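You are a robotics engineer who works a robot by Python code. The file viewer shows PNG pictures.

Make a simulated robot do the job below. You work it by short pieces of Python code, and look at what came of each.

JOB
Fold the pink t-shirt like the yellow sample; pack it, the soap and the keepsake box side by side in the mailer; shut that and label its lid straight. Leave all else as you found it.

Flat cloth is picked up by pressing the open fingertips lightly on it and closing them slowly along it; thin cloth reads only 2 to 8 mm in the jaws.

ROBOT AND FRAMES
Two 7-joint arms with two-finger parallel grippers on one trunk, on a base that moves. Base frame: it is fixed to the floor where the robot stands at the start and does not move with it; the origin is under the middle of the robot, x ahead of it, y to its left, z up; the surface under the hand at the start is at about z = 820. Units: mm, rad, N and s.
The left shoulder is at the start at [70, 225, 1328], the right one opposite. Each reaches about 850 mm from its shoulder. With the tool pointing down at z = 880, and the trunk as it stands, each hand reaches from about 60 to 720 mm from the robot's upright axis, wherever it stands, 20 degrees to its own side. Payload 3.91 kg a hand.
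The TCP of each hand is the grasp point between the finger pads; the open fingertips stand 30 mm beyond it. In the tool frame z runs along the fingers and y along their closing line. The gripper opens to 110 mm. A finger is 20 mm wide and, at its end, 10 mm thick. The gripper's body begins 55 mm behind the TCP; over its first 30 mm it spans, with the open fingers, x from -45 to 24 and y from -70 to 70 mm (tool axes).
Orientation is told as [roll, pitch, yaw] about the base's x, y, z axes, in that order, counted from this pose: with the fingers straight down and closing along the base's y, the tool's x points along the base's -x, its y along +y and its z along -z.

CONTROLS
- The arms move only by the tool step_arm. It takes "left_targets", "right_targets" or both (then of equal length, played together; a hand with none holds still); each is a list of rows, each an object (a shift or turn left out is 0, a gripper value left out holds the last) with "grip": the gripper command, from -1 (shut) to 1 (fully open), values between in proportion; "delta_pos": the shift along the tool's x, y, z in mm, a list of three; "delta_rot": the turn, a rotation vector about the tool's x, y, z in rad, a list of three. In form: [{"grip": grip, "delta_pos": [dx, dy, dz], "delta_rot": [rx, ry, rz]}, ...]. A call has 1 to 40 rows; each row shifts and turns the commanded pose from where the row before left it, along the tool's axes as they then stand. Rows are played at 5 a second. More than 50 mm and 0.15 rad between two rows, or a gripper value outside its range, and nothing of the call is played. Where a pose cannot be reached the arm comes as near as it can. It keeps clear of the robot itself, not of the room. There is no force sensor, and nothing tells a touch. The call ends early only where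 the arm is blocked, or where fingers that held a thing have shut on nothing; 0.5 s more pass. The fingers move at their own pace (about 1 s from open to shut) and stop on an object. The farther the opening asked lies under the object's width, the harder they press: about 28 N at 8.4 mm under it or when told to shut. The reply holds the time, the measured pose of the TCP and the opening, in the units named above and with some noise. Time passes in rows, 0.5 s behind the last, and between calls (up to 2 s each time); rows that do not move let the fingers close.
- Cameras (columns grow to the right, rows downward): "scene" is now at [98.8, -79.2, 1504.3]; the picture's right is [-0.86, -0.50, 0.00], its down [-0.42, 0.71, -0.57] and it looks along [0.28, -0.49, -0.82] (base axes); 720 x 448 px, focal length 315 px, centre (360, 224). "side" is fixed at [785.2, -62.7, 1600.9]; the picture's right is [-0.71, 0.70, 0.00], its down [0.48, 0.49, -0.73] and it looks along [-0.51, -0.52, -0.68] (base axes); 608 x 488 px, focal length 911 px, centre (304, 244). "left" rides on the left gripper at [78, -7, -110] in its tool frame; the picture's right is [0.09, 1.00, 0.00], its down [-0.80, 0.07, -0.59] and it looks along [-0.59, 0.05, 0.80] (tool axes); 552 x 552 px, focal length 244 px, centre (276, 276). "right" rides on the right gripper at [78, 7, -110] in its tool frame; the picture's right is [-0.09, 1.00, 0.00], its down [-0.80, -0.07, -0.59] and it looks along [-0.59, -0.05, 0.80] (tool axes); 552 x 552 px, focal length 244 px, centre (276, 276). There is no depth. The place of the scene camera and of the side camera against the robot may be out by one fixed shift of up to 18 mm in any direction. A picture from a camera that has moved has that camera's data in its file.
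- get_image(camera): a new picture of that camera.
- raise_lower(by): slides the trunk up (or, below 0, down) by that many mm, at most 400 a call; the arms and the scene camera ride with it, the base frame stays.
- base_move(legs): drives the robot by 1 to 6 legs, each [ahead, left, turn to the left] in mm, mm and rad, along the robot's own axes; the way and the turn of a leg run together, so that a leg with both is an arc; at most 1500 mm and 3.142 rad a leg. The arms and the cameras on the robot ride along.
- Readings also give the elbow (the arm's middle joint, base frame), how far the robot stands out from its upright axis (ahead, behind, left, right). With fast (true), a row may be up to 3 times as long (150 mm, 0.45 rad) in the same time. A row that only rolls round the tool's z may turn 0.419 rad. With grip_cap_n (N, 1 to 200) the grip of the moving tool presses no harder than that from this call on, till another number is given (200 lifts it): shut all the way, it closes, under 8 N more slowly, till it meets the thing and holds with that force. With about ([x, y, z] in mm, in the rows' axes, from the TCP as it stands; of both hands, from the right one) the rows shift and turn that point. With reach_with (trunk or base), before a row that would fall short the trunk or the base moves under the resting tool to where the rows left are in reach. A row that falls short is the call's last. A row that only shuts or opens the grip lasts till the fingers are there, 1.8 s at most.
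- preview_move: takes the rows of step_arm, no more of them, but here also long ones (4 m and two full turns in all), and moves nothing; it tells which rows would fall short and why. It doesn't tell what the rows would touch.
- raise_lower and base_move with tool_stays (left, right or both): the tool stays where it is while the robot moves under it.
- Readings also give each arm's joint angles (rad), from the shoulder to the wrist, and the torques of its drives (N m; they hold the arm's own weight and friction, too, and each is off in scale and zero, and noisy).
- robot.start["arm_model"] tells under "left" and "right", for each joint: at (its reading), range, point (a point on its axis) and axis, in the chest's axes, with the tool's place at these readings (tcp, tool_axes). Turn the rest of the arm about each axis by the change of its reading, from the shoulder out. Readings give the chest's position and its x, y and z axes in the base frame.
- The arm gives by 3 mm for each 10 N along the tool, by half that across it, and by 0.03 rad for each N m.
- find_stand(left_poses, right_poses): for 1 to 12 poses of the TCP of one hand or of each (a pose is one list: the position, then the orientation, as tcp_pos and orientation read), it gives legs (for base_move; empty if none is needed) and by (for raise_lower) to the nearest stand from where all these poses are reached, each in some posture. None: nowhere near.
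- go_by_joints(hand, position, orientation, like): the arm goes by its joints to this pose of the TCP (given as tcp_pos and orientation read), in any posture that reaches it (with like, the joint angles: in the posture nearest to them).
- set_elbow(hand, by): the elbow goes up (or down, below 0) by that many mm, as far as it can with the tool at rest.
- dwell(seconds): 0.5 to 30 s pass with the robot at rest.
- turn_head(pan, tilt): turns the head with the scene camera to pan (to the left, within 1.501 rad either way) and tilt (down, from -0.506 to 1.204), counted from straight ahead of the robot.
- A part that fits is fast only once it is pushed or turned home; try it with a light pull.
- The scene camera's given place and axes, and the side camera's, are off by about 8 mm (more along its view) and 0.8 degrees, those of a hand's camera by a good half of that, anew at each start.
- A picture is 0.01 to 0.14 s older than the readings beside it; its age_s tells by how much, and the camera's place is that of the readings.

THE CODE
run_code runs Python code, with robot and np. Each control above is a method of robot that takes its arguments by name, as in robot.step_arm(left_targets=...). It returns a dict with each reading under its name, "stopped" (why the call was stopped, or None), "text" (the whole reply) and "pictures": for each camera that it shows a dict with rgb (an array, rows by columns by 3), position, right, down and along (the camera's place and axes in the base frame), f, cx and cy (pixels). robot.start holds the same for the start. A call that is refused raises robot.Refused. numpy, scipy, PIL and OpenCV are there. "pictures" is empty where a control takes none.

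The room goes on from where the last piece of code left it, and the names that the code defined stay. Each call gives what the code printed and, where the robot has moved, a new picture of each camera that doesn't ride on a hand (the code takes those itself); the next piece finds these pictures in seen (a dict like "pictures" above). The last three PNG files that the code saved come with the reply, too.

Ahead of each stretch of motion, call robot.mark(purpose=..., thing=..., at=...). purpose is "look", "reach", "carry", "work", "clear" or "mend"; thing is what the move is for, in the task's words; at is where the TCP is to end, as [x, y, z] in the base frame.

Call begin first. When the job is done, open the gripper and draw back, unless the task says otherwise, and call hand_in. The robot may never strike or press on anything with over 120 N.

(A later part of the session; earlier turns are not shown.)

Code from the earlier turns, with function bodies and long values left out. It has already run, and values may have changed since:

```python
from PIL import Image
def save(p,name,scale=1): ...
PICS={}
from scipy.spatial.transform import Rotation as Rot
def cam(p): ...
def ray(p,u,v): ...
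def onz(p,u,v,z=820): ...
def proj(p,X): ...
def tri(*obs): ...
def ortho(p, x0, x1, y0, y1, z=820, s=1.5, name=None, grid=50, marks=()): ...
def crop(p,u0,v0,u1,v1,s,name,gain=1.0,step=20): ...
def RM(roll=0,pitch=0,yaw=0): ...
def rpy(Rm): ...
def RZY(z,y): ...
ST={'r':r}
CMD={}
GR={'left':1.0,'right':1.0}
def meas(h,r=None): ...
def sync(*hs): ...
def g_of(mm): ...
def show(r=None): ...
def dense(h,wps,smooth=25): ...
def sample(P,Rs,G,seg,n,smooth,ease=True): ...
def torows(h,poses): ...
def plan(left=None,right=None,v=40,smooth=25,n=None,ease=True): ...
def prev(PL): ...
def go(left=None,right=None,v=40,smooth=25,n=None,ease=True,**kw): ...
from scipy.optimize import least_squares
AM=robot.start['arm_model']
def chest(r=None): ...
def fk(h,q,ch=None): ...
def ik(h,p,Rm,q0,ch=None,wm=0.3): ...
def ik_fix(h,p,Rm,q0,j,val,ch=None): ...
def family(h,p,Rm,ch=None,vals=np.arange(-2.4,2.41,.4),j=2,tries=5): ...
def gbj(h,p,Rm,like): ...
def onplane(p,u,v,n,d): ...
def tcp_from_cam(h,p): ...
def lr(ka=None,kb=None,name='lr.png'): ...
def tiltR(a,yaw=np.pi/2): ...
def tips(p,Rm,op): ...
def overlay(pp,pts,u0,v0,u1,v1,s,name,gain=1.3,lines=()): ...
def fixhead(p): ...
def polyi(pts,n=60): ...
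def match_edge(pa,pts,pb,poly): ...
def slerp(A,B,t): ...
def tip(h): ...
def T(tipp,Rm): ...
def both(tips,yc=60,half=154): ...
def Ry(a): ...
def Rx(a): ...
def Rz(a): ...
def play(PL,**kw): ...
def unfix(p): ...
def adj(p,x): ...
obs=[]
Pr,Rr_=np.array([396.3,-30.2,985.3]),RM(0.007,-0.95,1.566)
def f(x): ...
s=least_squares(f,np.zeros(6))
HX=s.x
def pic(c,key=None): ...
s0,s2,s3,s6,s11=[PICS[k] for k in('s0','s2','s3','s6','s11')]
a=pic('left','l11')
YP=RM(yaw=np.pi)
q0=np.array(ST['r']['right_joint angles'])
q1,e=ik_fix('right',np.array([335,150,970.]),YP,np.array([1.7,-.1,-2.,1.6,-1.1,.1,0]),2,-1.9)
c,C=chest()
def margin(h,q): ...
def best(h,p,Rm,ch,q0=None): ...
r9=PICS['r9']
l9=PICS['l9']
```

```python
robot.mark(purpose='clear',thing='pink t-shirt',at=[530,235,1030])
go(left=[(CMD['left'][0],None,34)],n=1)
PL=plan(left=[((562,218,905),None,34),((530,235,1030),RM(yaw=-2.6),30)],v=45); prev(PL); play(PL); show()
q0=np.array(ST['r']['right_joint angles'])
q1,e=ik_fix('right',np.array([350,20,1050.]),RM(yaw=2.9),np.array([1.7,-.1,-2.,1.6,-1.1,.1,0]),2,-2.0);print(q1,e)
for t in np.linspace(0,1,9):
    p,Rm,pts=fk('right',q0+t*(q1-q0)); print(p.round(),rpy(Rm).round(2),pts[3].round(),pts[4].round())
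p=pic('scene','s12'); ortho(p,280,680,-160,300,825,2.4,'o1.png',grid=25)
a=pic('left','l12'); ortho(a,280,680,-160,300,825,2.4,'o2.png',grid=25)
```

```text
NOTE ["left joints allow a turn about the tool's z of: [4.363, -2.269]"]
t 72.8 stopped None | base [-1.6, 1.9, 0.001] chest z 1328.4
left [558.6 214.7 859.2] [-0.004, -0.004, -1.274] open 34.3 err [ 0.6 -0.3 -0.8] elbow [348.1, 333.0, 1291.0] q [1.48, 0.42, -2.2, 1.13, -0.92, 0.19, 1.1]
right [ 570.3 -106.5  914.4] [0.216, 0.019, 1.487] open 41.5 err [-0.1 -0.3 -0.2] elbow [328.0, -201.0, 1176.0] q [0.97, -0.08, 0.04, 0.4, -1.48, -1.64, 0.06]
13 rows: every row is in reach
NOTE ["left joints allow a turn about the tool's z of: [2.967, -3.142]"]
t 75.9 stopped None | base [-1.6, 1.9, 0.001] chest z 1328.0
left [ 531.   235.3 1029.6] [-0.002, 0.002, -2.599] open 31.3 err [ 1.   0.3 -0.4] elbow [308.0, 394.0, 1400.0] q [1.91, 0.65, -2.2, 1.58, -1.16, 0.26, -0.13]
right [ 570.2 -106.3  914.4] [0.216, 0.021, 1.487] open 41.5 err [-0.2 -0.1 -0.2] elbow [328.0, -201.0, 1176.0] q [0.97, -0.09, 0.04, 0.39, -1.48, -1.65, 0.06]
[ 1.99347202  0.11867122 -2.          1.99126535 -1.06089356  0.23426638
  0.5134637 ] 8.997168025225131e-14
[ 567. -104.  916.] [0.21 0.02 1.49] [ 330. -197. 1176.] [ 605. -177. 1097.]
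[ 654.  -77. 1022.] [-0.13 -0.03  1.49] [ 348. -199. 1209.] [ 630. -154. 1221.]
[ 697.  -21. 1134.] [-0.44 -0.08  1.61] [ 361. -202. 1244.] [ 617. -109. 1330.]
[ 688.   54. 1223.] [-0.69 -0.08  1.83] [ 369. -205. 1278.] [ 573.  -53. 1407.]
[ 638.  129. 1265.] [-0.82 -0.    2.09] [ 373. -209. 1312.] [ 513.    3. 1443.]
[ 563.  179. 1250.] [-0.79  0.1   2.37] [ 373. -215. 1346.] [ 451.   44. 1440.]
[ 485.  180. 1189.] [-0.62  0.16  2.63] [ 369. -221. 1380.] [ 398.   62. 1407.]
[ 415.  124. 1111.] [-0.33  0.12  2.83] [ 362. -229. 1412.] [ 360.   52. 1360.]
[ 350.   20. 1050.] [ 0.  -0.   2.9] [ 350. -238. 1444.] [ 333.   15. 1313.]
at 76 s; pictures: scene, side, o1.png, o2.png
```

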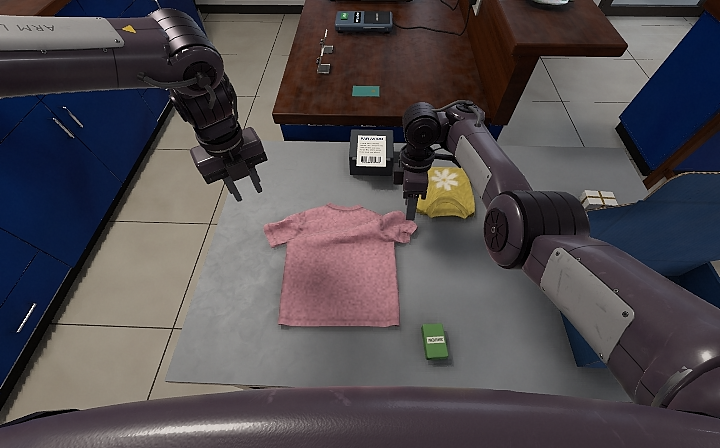

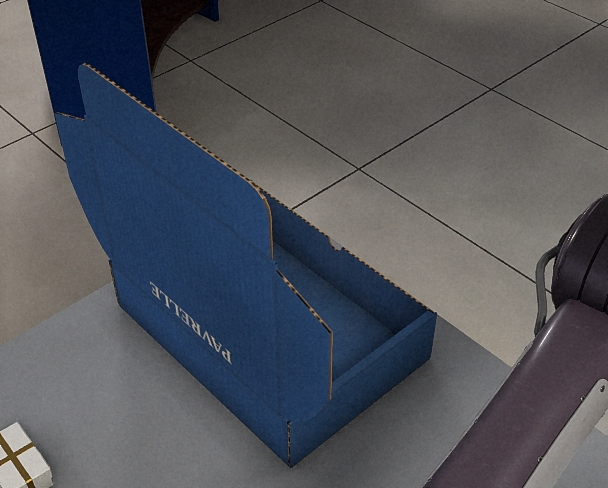

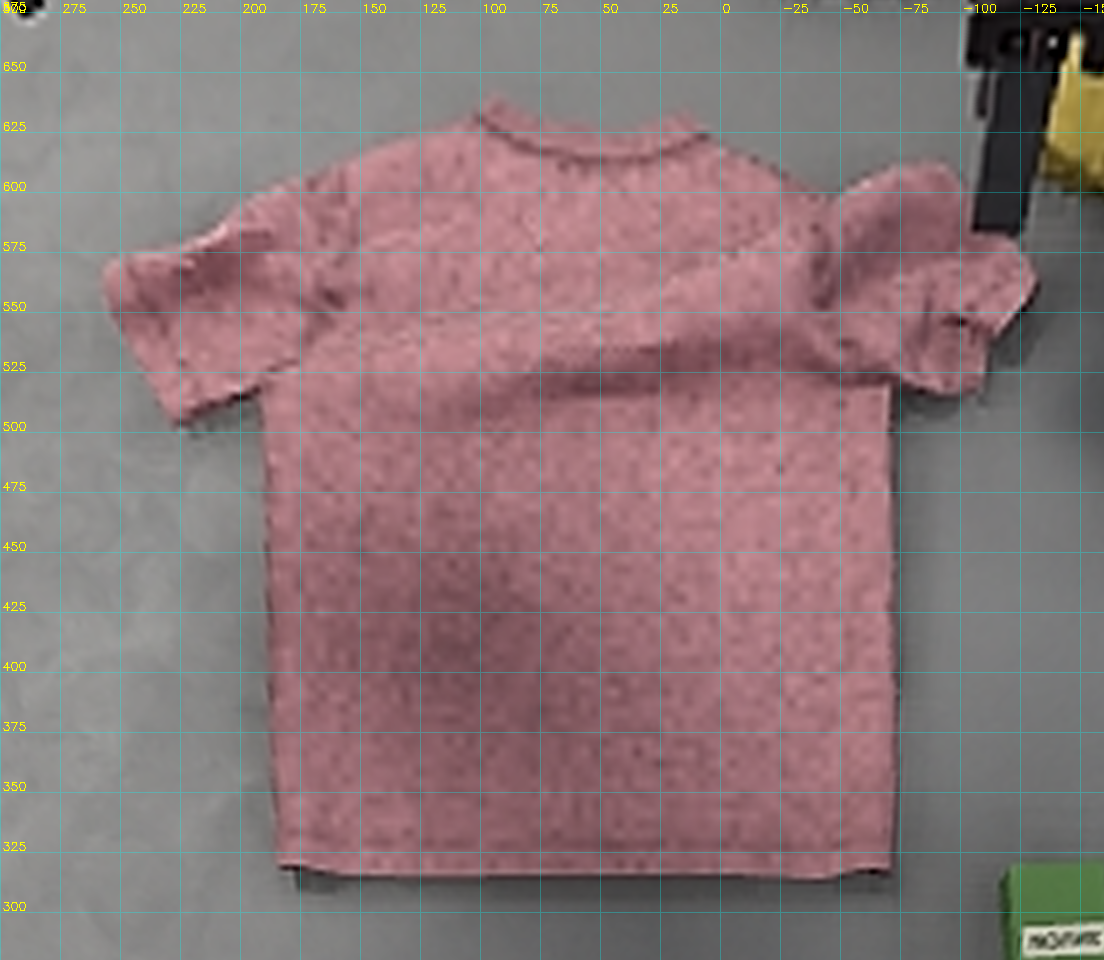

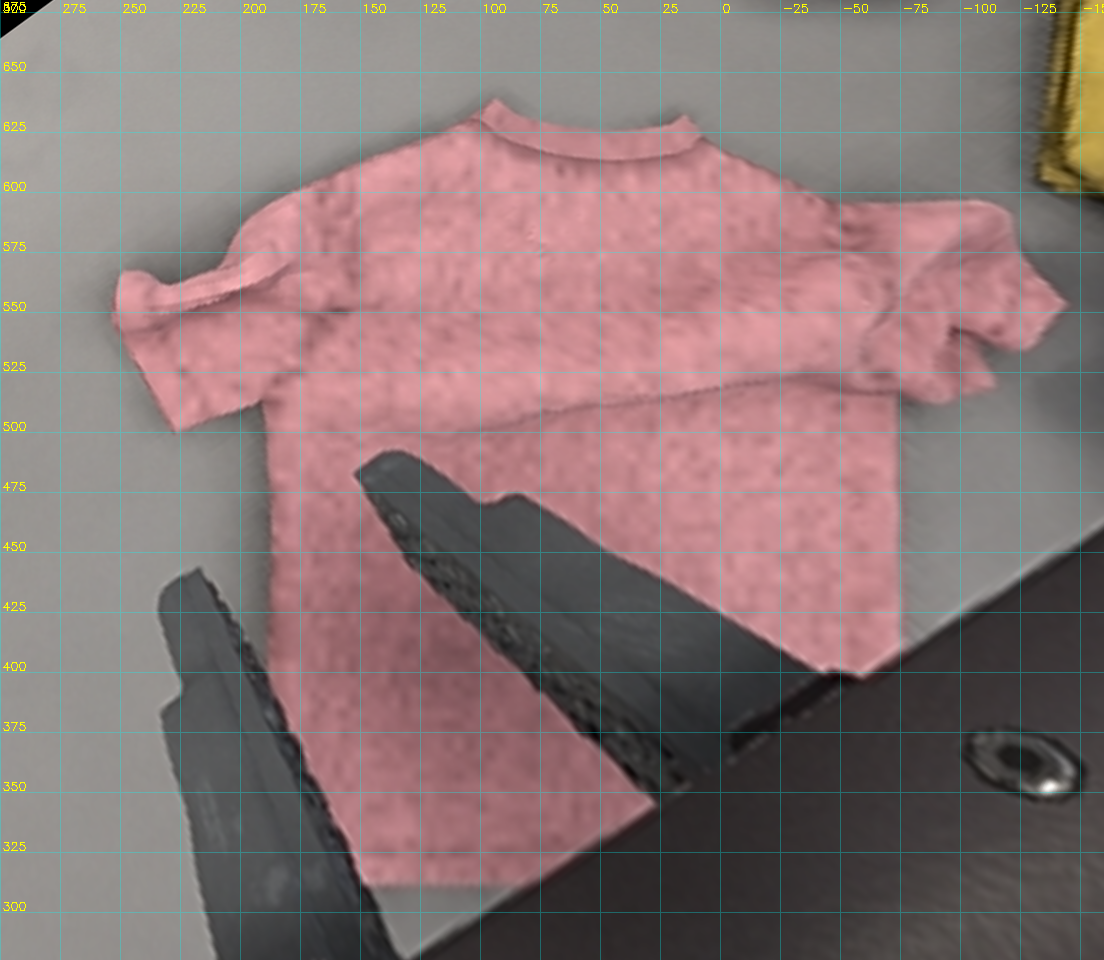

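```python
for tgt,yaw,q3 in(((575,-65,1000),2.6,-1.8),((575,-65,1000),3.0,-2.1)):
    q1,e=ik_fix('right',np.array(tgt,float),RM(yaw=yaw),np.array([1.7,-.1,-2.,1.2,-1.1,.1,0]),2,q3);print(q1,e)
    for t in np.linspace(0,1,7):
        p,Rm,pts=fk('right',q0+t*(q1-q0)); print(p.round(),rpy(Rm).round(2),pts[3].round(),pts[4].round())
l12,s12=PICS['l12'],PICS['s12']
def o2px(p,x,y,z=825): return proj(p,[x,y,z])
print(tri((l12,*o2px(l12,592,-113)),(s12,*o2px(s12,609,-92))))
print(tri((l12,*o2px(l12,553,-143)),(s12,*o2px(s12,562,-131))))
print(tri((l12,*o2px(l12,519,-114)),(s12,*o2px(s12,517,-109))))
print(tri((l12,*o2px(l12,500,226)),(s12,*o2px(s12,503,226))))
print(tri((l12,*o2px(l12,560,251)),(s12,*o2px(s12,567,257))))
```

```text
[ 1.5630069   0.18868102 -1.8         1.05675063 -1.36174854  0.10620622
 -0.14889695] 5.299173308851603e-13
[ 567. -104.  916.] [0.21 0.02 1.49] [ 330. -197. 1176.] [ 605. -177. 1097.]
[624. -89. 972.] [-0.01 -0.    1.6 ] [ 344. -204. 1201.] [ 626. -162. 1178.]
[ 658.  -61. 1021.] [-0.19  0.    1.78] [ 355. -212. 1226.] [ 629. -133. 1244.]
[ 665.  -32. 1050.] [-0.28  0.05  2.  ] [ 363. -221. 1250.] [ 619.  -99. 1286.]
[ 650.  -15. 1052.] [-0.27  0.09  2.24] [ 368. -232. 1274.] [ 602.  -69. 1301.]
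[ 618.  -23. 1031.] [-0.17  0.08  2.45] [ 371. -244. 1298.] [ 584.  -54. 1291.]
[ 575.  -65. 1000.] [0.  0.  2.6] [ 371. -258. 1321.] [ 569.  -60. 1265.]
[ 1.71891966  0.14292115 -2.1         1.1409393  -1.15616451  0.33954239
 -0.3980894 ] 4.3854573789991557e-13
[ 567. -104.  916.] [0.21 0.02 1.49] [ 330. -197. 1176.] [ 605. -177. 1097.]
[636. -77. 986.] [-0.06 -0.    1.65] [ 347. -201. 1208.] [ 628. -150. 1195.]
[ 674.  -34. 1047.] [-0.28  0.03  1.89] [ 360. -206. 1240.] [ 626. -107. 1270.]
[ 679.   10. 1079.] [-0.38  0.12  2.19] [ 368. -213. 1271.] [ 607.  -62. 1312.]
[ 657.   30. 1073.] [-0.34  0.2   2.51] [ 372. -221. 1301.] [ 583.  -29. 1318.]
[ 621.    8. 1038.] [-0.18  0.17  2.81] [ 373. -233. 1332.] [ 564.  -23. 1295.]
[ 575.  -65. 1000.] [ 0. -0.  3.] [ 371. -247. 1362.] [ 554.  -52. 1261.]
(array([593.02469021, -88.51114091, 845.69271994]), [1.2346038188276733, 1.234603818827625])
(array([ 554.66891139, -128.67119401,  835.95322691]), [0.34758630554167563, 0.34758630554159337])
(array([ 518.17055021, -109.99307678,  826.40620856]), [2.005557938733755, 2.0055579387335474])
(array([501.1866205 , 225.78470558, 827.57049909]), [0.7561181406457447, 0.7561181406456766])
(array([560.7786517 , 252.52942386, 835.20149246]), [0.6812035549524552, 0.6812035549523843])
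at 76 s; pictures: none, as the robot has not moved
```

```python
def play(PL,**kw):
    n=len(next(iter(PL.values())))
    for i in range(0,n,40):
        a={h+'_targets':torows(h,PL[h][i:i+40]) for h in PL}
        r=robot.step_arm(**a,**kw); ST['r']=r
        for h in PL:
            p,Rm,g=PL[h][min(i+40,n)-1]; CMD[h]=(p,Rm); GR[h]=g
        extra=[l for l in r['text'].split('\n') if not any(l.startswith(k) for k in ('time','left_','right_','trunk','robot x','stands','chest','head','left joints','right joints'))]
        if extra: print('NOTE',extra)
        if r['stopped'] or any(np.linalg.norm(meas(h)[0]-CMD[h][0])>14 for h in PL):
            print('STOPPED/SHORT',r['stopped']); show(); sync(*PL.keys()); raise RuntimeError('short')
    return r
def safe(left=None,right=None,v=40,smooth=25,n=None,ease=True,**kw):
    PL=plan(left,right,v,smooth,n,ease); rr=prev(PL)
    if 'every row' not in rr['text']: raise RuntimeError('not reachable')
    r=play(PL,**kw); show(); return r
robot.mark(purpose='reach',thing='pink t-shirt',at=[582,-5,905])
q1,e=ik_fix('right',np.array((582,-65,1005),float),RM(yaw=3.1),np.array([1.7,-.1,-2.,1.2,-1.1,.1,0]),2,-2.1)
gbj('right',(582,-65,1005),RM(yaw=3.1),q1)
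r=robot.base_move(legs=[[0,60,0]]); ST['r']=r; print(r['stopped']); sync(); show()
r=robot.raise_lower(by=-100); ST['r']=r; print(r['stopped']); sync(); show()
p=pic('scene','s13'); ortho(p,280,680,-160,300,825,2.4,'o1.png',grid=25)
a,b=lr('l13','r13')
```

```text
t 80.4 stopped None | base [-1.6, 1.9, 0.001] chest z 1328.1
left [ 530.7  234.9 1029.5] [-0.002, 0.002, -2.597] open 31.3 err [ 0.7 -0.1 -0.5] elbow [308.0, 395.0, 1400.0] q [1.91, 0.65, -2.19, 1.58, -1.16, 0.26, -0.13]
right [ 581.8  -64.9 1004.9] [0.002, -0.002, 3.098] open 41.5 err [-0.2  0.1 -0.1] elbow [368.0, -247.0, 1361.0] q [1.71, 0.13, -2.07, 1.11, -1.2, 0.33, -0.52]
None
t 82.0 stopped None | base [2.9, 55.8, 0.004] chest z 1328.1
left [ 530.3  296.8 1028.9] [0.0, 0.0, -2.595] open 31.3 err [0. 0. 0.] elbow [307.0, 454.0, 1399.0] q [1.91, 0.65, -2.19, 1.58, -1.16, 0.26, -0.13]
right [ 581.8   -2.9 1005. ] [0.004, -0.002, 3.1] open 41.5 err [0. 0. 0.] elbow [368.0, -188.0, 1361.0] q [1.71, 0.13, -2.07, 1.11, -1.2, 0.33, -0.52]
None
t 83.8 stopped None | base [2.9, 55.5, 0.004] chest z 1228.5
left [530.  294.7 930.7] [-0.002, 0.002, -2.595] open 31.3 err [0. 0. 0.] elbow [307.0, 454.0, 1299.0] q [1.91, 0.66, -2.18, 1.58, -1.16, 0.26, -0.14]
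right [581.3  -5.3 906.2] [0.002, -0.002, 3.098] open 41.5 err [0. 0. 0.] elbow [368.0, -188.0, 1261.0] q [1.71, 0.13, -2.06, 1.1, -1.2, 0.33, -0.52]
at 84 s; pictures: scene, side, o1.png, lr.png
```

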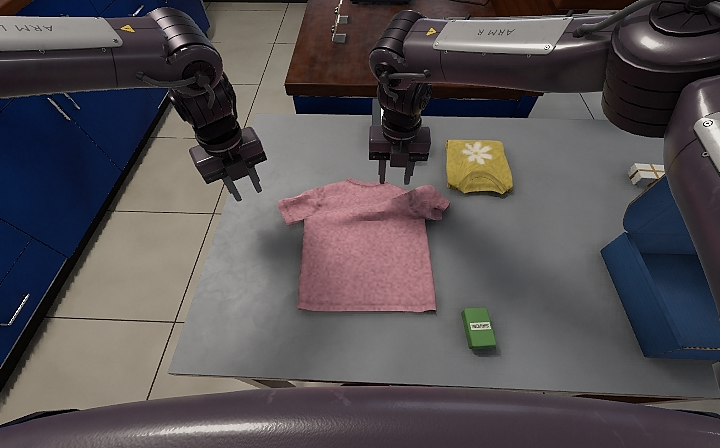

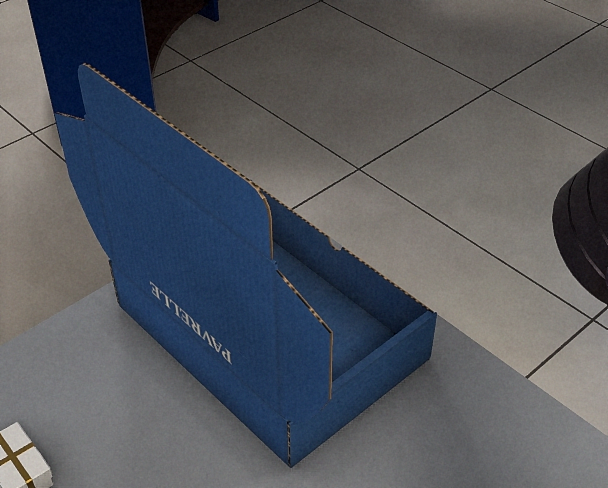

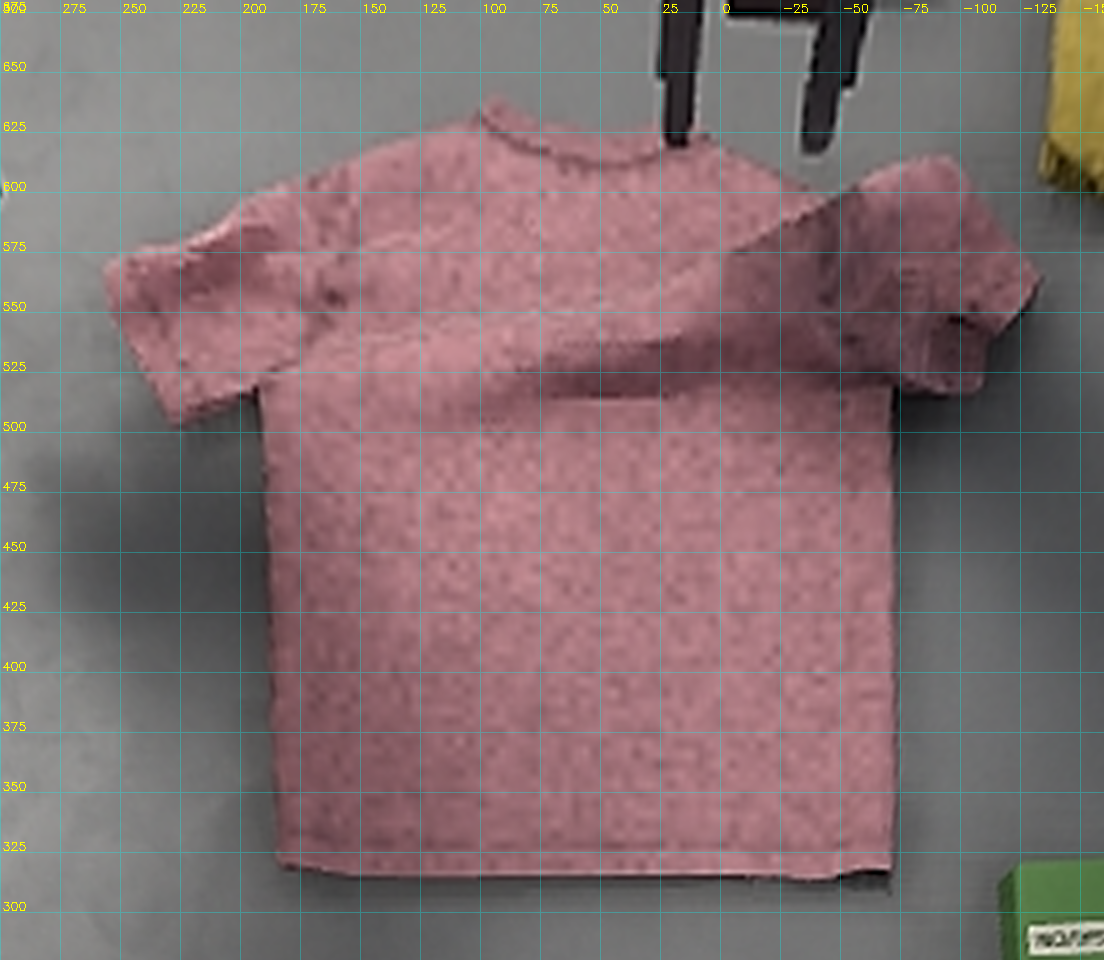

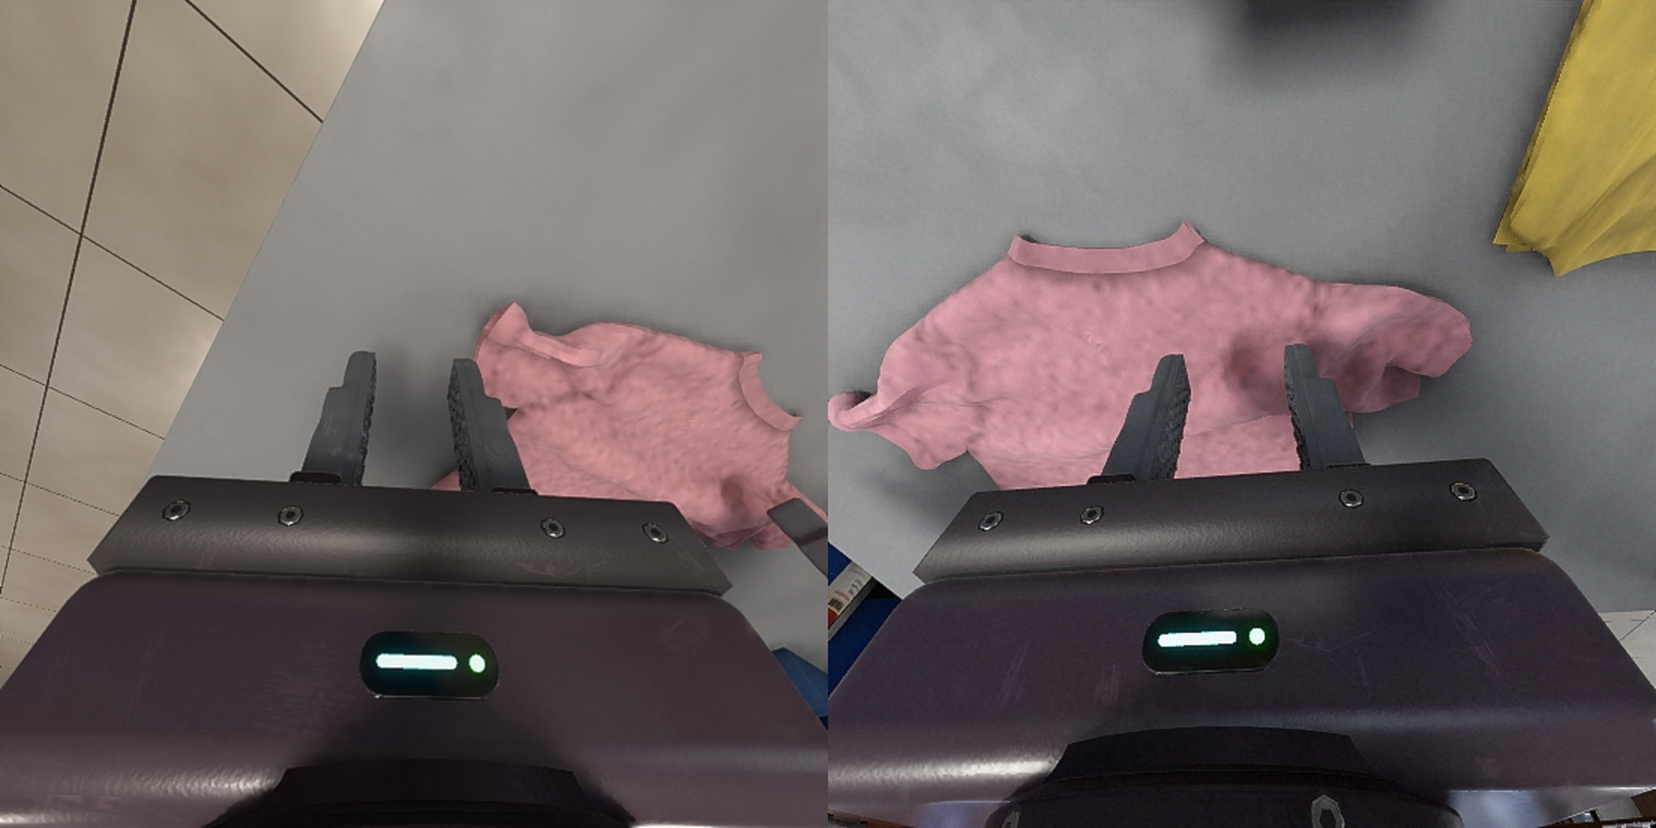

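```python
robot.mark(purpose='work',thing='pink t-shirt',at=[604,-7,853])
Rr=RM(yaw=np.pi)
safe(right=[((590,-5,875),Rr,41.5),((590,-5,853),Rr,41.5)],v=20)
safe(right=[((604,-7,853),Rr,41.5)],n=3)
p=pic('scene','s14'); ortho(p,280,680,-160,300,825,2.4,'o1.png',grid=25)
b=pic('right'); save(b,'r.png',1.5)
```

```text
4 rows: every row is in reach
t 85.0 stopped None | base [2.9, 55.5, 0.004] chest z 1228.6
left [530.2 294.4 929.6] [-0.002, 0.002, -2.597] open 31.3 err [ 0.2 -0.3 -1.1] elbow [307.0, 454.0, 1299.0] q [1.9, 0.66, -2.18, 1.58, -1.16, 0.26, -0.14]
right [590.3  -5.  851.9] [-0.003, 0.003, -3.14] open 41.5 err [ 0.3  0.  -1.1] elbow [370.9, -172.0, 1227.0] q [1.6, 0.07, -2.12, 0.97, -1.11, 0.32, -0.6]
3 rows: every row is in reach
t 85.8 stopped None | base [2.9, 55.5, 0.004] chest z 1228.5
left [530.4 294.6 929.3] [-0.002, 0.002, -2.597] open 31.3 err [ 0.4 -0.1 -1.4] elbow [307.0, 454.0, 1299.0] q [1.9, 0.66, -2.18, 1.58, -1.16, 0.26, -0.14]
right [604.2  -6.9 852.3] [-0.003, 0.002, -3.14] open 41.5 err [ 0.2  0.1 -0.7] elbow [371.0, -159.0, 1223.0] q [1.59, 0.03, -2.14, 0.87, -1.12, 0.37, -0.65]
at 86 s; pictures: scene, side, o1.png, r.png
```

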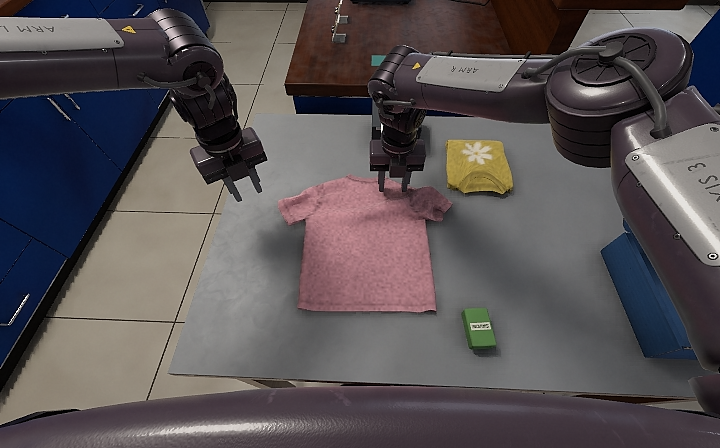

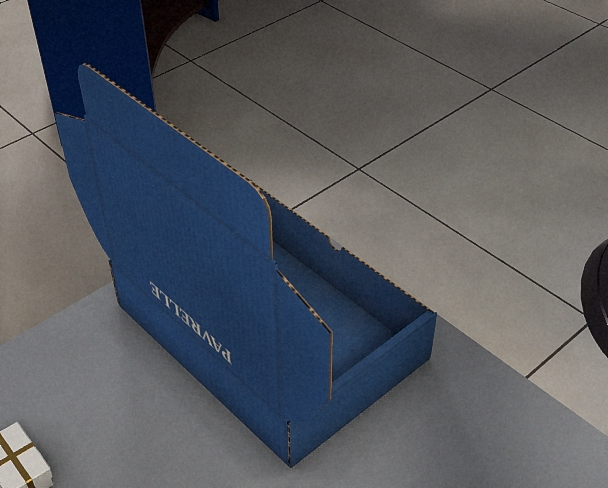

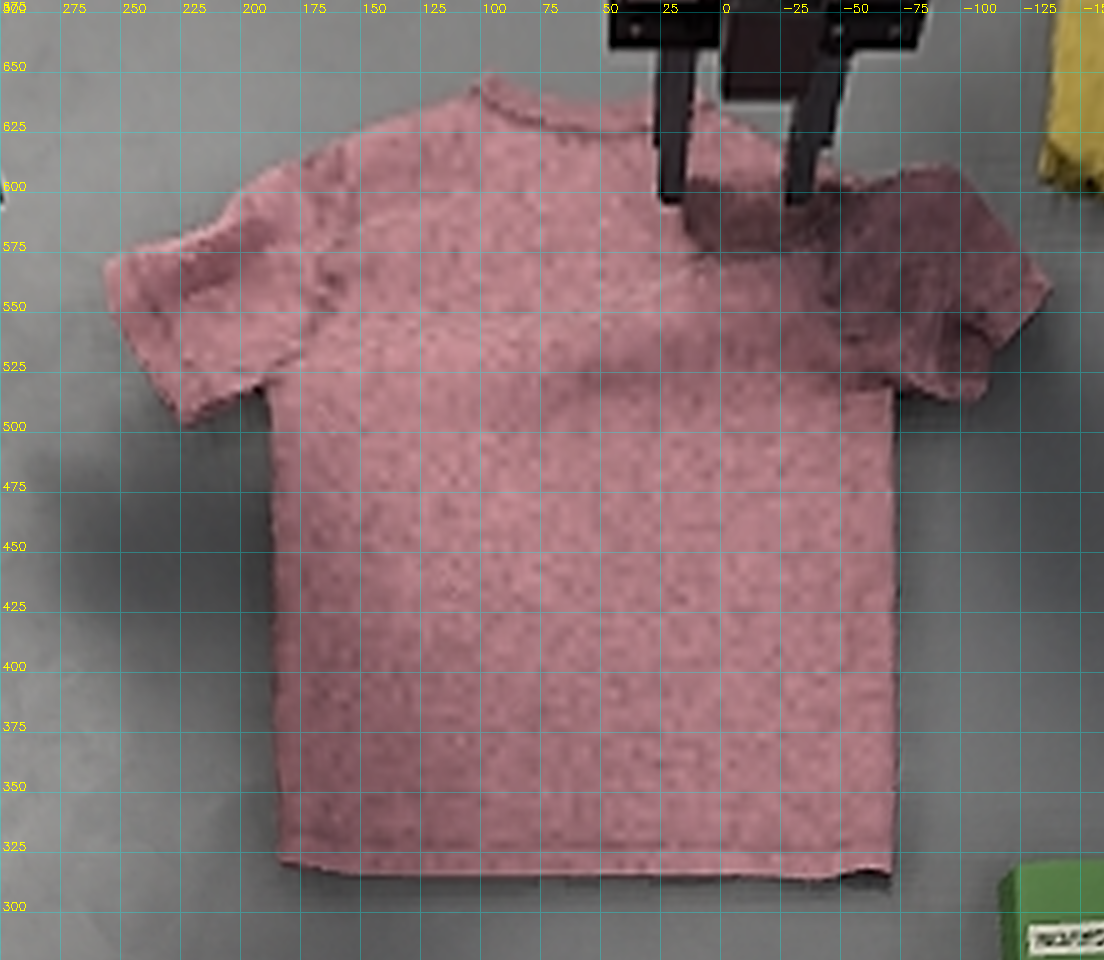

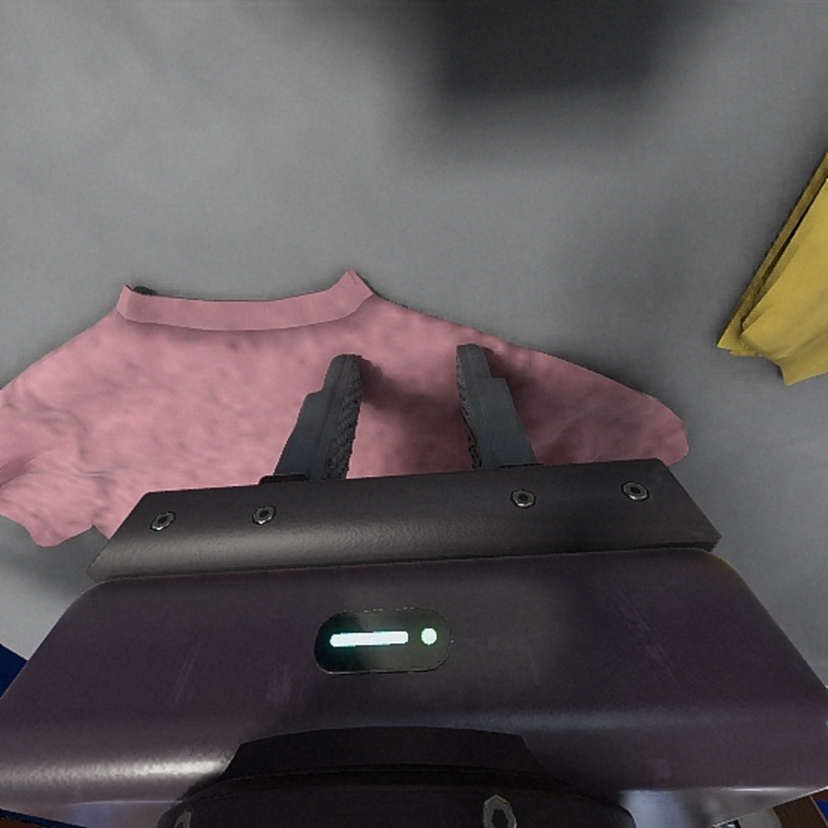

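```python
CMD['left']=(CMD['left'][0]+[0.3,-0.1,-1.3],CMD['left'][1]); CMD['right']=(CMD['right'][0]+[0,0,-1.1],CMD['right'][1])
safe(right=[((611,-9,852),Rr,41.5)],n=2)
robot.mark(purpose='reach',thing='pink t-shirt',at=[338,178,900])
RLc=RM(yaw=-np.pi+0.42)
safe(left=[((532,280,930),None,32),((534,255,920),RLc,32),((535,238,900),RLc,32)],right=[((606,-6,900),Rr,36),((400,120,930),Rr,32),((340,176,900),Rr,32)],v=45)
p=pic('scene','s15'); ortho(p,280,680,-160,300,825,2.4,'o1.png',grid=25)
a,b=lr('l15','r15')
i1=ortho(a,470,620,170,300,828,4,None,grid=10); i2=ortho(b,290,440,120,250,828,4,None,grid=10)
Image.fromarray(np.hstack([i1,i2])).save('o2.png')
```

```text
2 rows: every row is in reach
t 86.8 stopped None | base [2.9, 55.5, 0.004] chest z 1228.5
left [530.4 294.5 929.4] [-0.002, 0.002, -2.597] open 31.3 err [ 0.1 -0.1 -0. ] elbow [307.0, 454.0, 1299.0] q [1.9, 0.66, -2.18, 1.58, -1.16, 0.26, -0.14]
right [611.8  -8.6 852.4] [-0.003, 0.002, -3.14] open 41.5 err [0.8 0.4 0.4] elbow [370.0, -152.0, 1220.0] q [1.58, 0.01, -2.16, 0.81, -1.12, 0.4, -0.67]
11 rows: every row is in reach
t 90.1 stopped None | base [2.9, 55.5, 0.004] chest z 1227.8
left [535.2 238.4 899.7] [0.0, -0.005, -2.723] open 31.3 err [ 0.2  0.4 -0.3] elbow [335.0, 414.0, 1282.0] q [1.81, 0.51, -2.16, 1.51, -1.12, 0.24, -0.16]
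right [340.3 175.3 899.8] [-0.002, 0.002, -3.14] open 31.6 err [ 0.3 -0.7 -0.2] elbow [360.0, -96.0, 1262.0] q [1.71, -0.18, -1.89, 1.64, -1.22, 0.11, 0.24]
at 90 s; pictures: scene, side, o1.png, lr.png, o2.png
```

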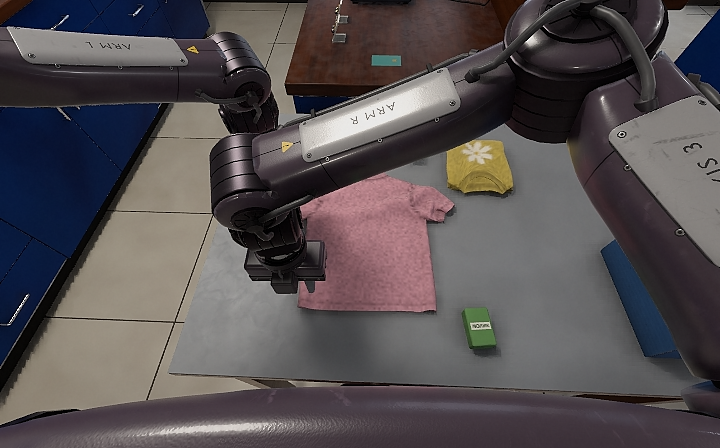

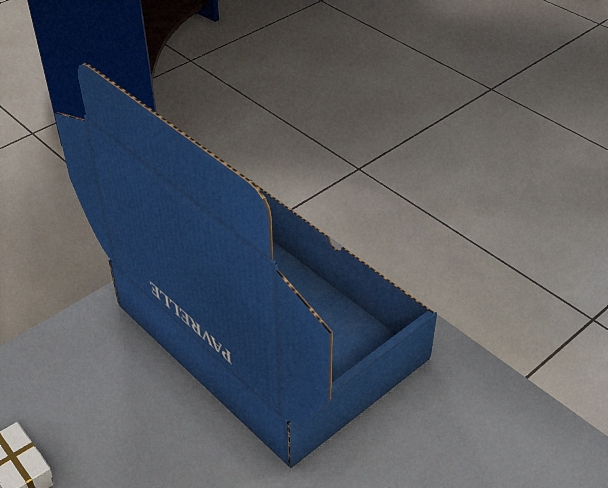

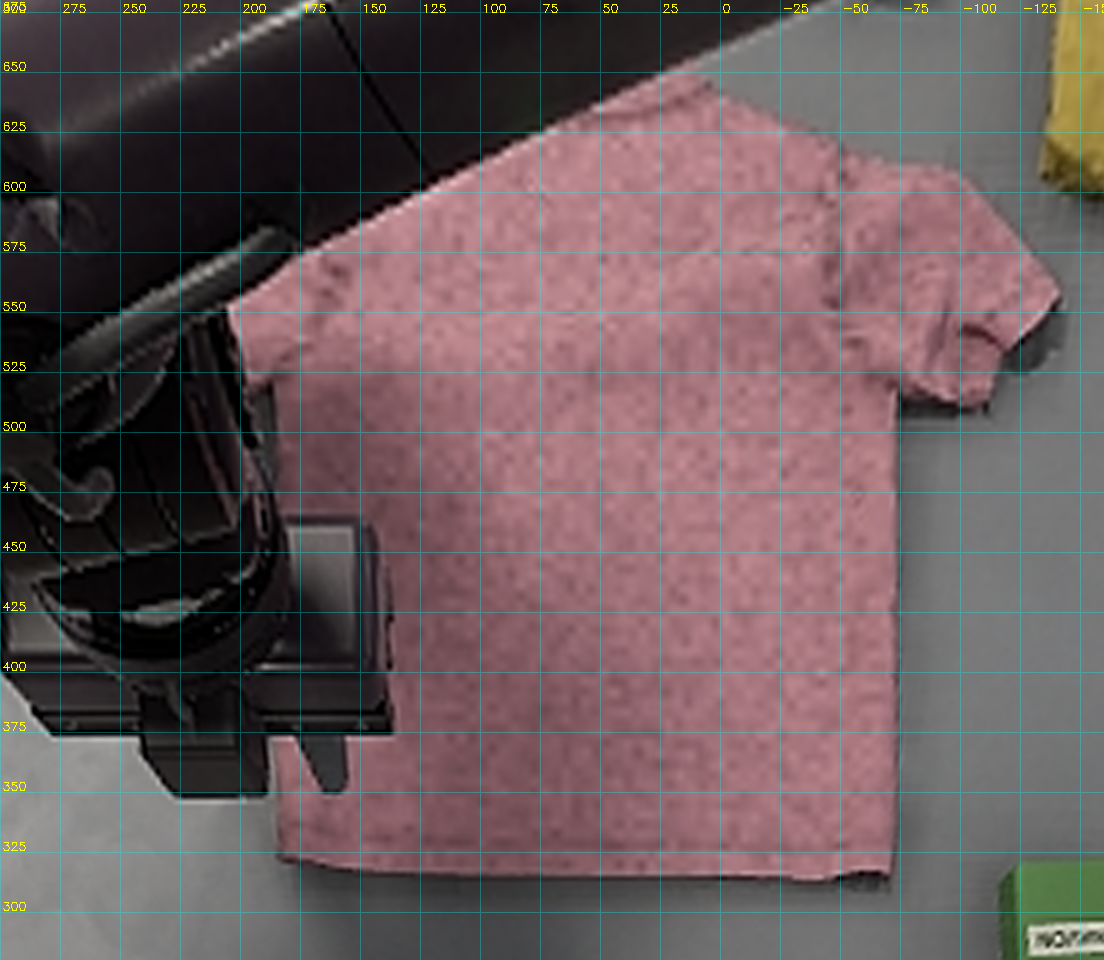

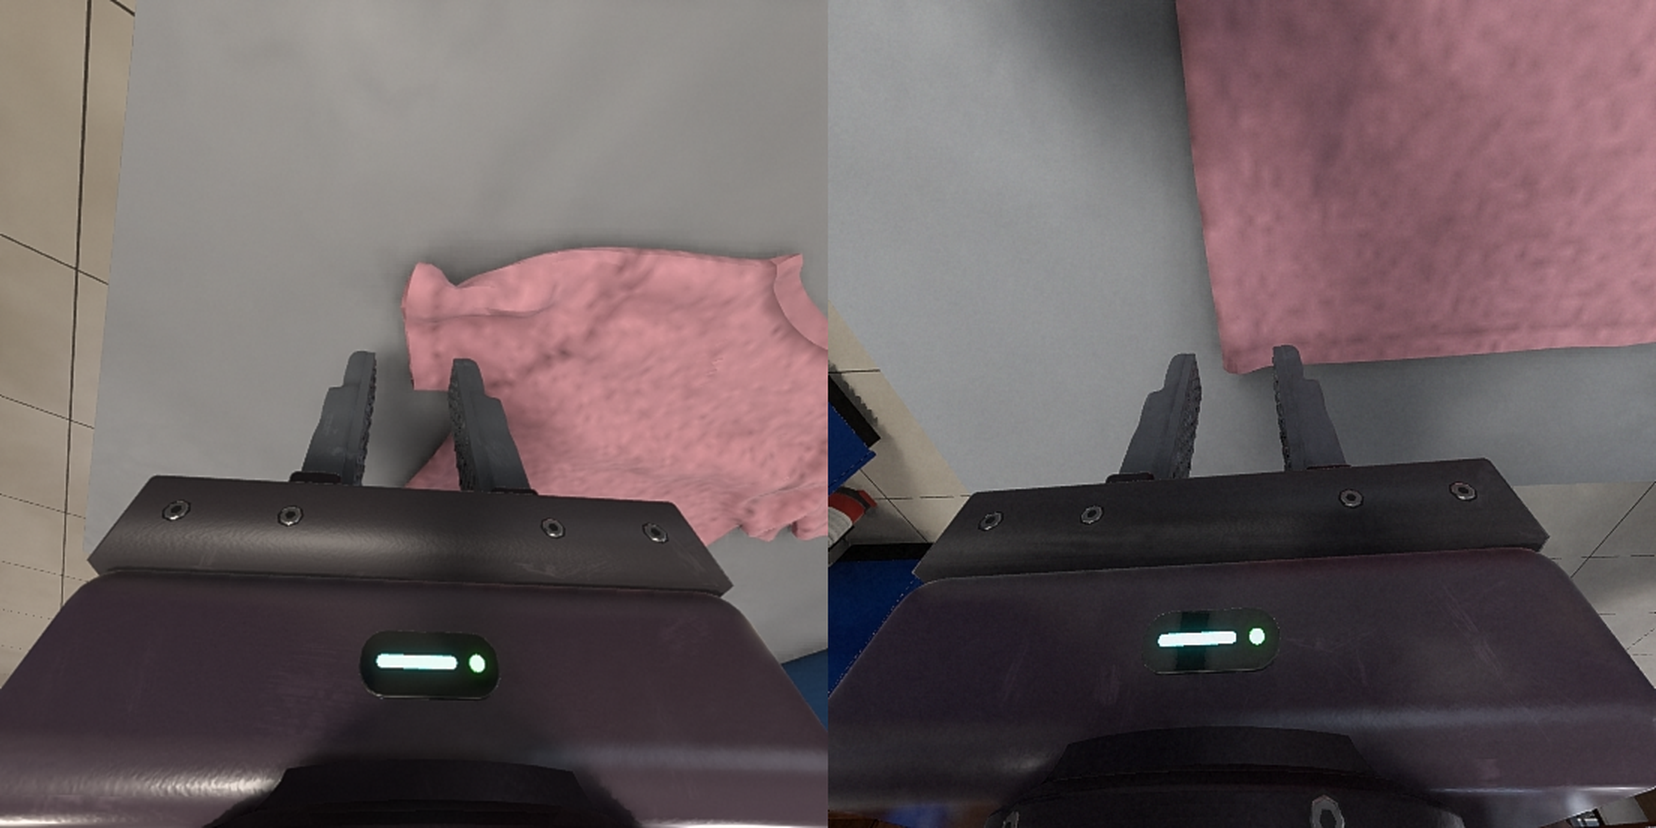

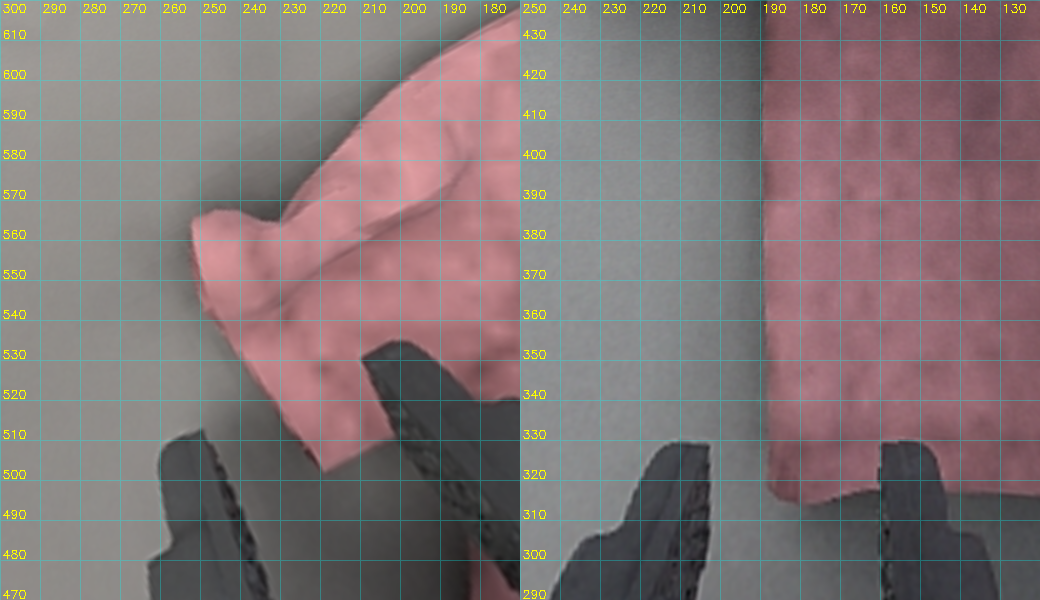

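```python
RLc=RM(yaw=-np.pi+0.5)
safe(left=[((540,233,870),RLc,32),((540,233,851.5),RLc,32)],right=[((337,175,870),Rr,32),((337,175,851.5),Rr,32)],v=18)
go(left=[(None,None,0)],right=[(None,None,0)],n=5,ease=False)
a,b=lr()
```

```text
4 rows: every row is in reach
t 92.0 stopped None | base [2.9, 55.5, 0.004] chest z 1228.1
left [540.5 233.1 852. ] [0.003, -0.003, -2.644] open 31.3 err [0.5 0.1 0.5] elbow [345.0, 400.0, 1256.0] q [1.71, 0.45, -2.19, 1.42, -1.03, 0.21, -0.1]
right [337.1 174.9 851.7] [0.0, 0.002, -3.14] open 31.6 err [ 0.1 -0.1  0.2] elbow [360.0, -87.0, 1234.0] q [1.62, -0.21, -1.98, 1.58, -1.15, 0.04, 0.21]
t 94.4 stopped None | base [2.9, 55.6, 0.004] chest z 1228.1
left [540.4 233.  852.3] [0.0, -0.002, -2.644] open 2.7 err [0.4 0.  0.8] elbow [346.0, 400.0, 1256.0] q [1.71, 0.45, -2.19, 1.42, -1.04, 0.2, -0.09]
right [336.8 174.6 851.8] [0.002, -0.003, -3.138] open 2.7 err [-0.2 -0.4  0.3] elbow [360.0, -87.0, 1234.0] q [1.62, -0.21, -1.98, 1.57, -1.15, 0.04, 0.21]
at 94 s; pictures: scene, side, lr.png
```

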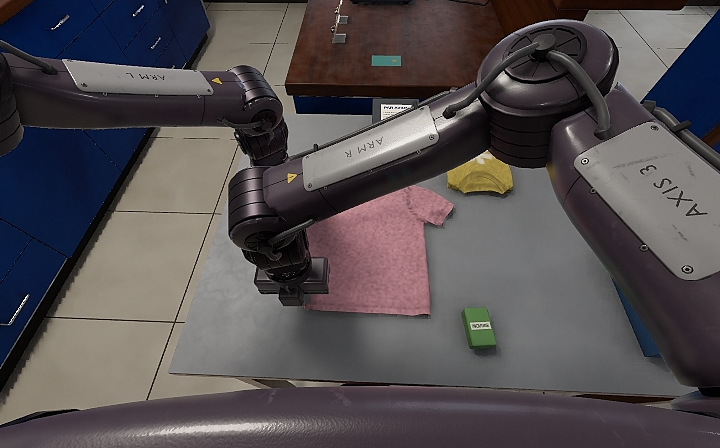

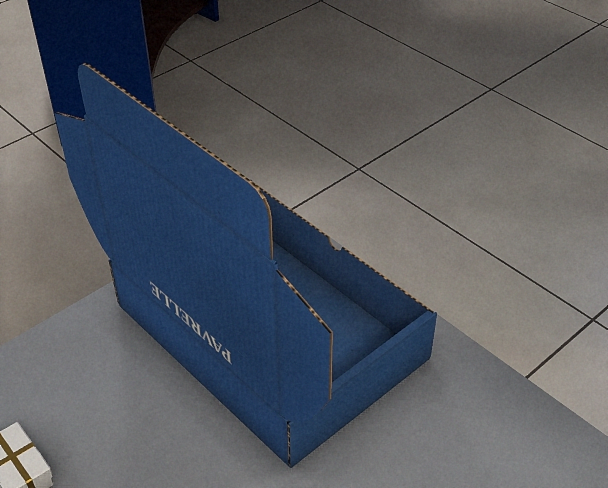

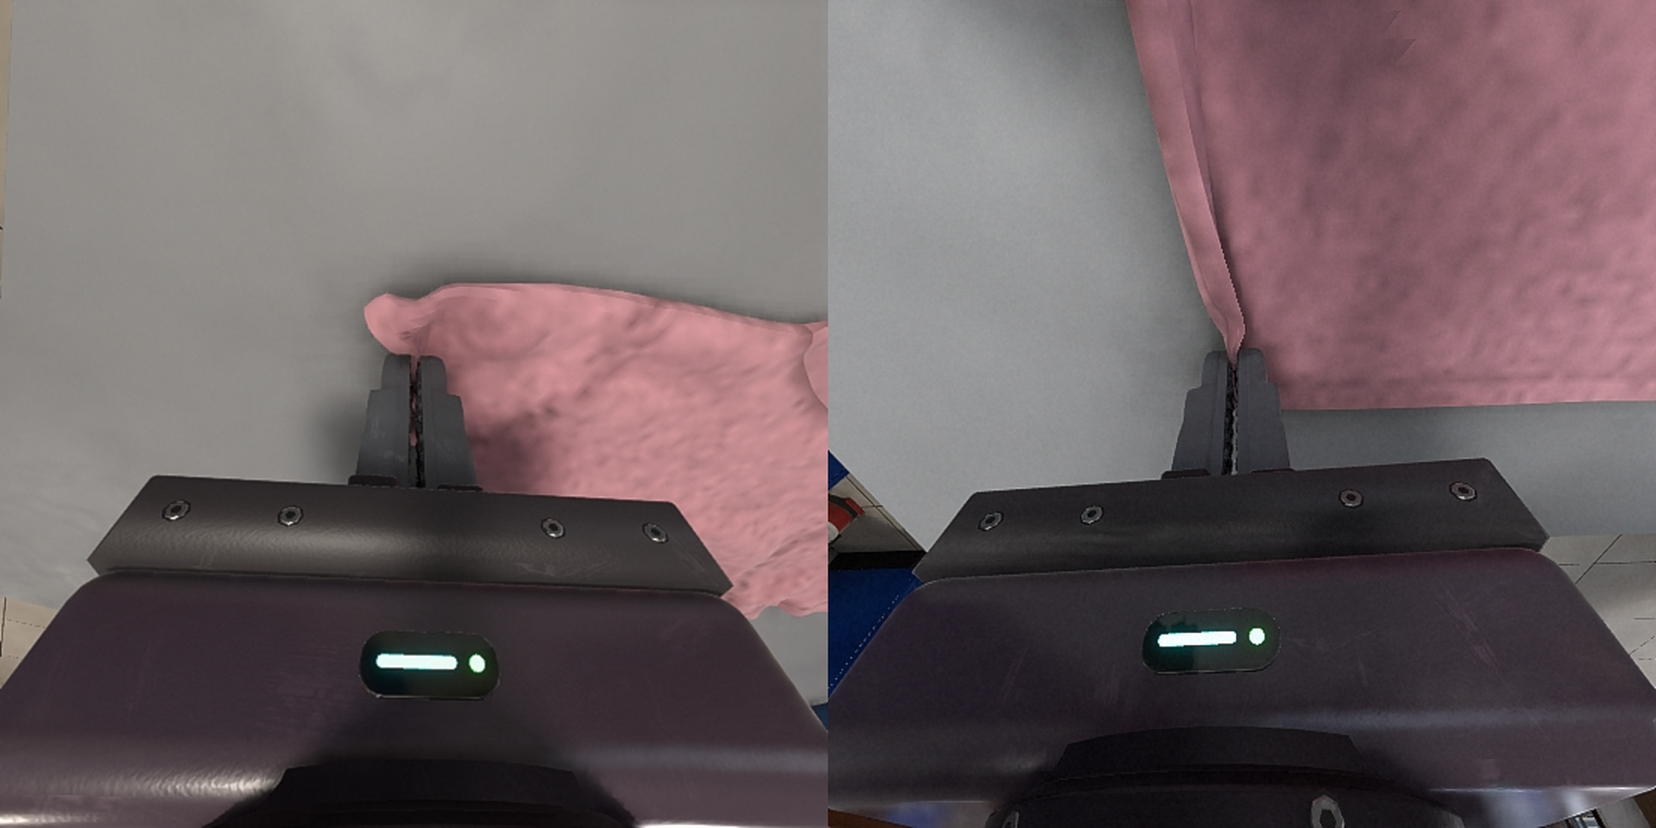

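```python
p=pic('scene','s16'); ortho(p,280,680,-160,300,825,2.4,'o1.png',grid=25)
i1=ortho(a,520,700,60,280,825,3,None,grid=20); i2=ortho(b,290,470,20,240,825,3,None,grid=20)
Image.fromarray(np.hstack([i1,i2])).save('o2.png')
```

```text
at 94 s; pictures: o1.png, o2.png
```

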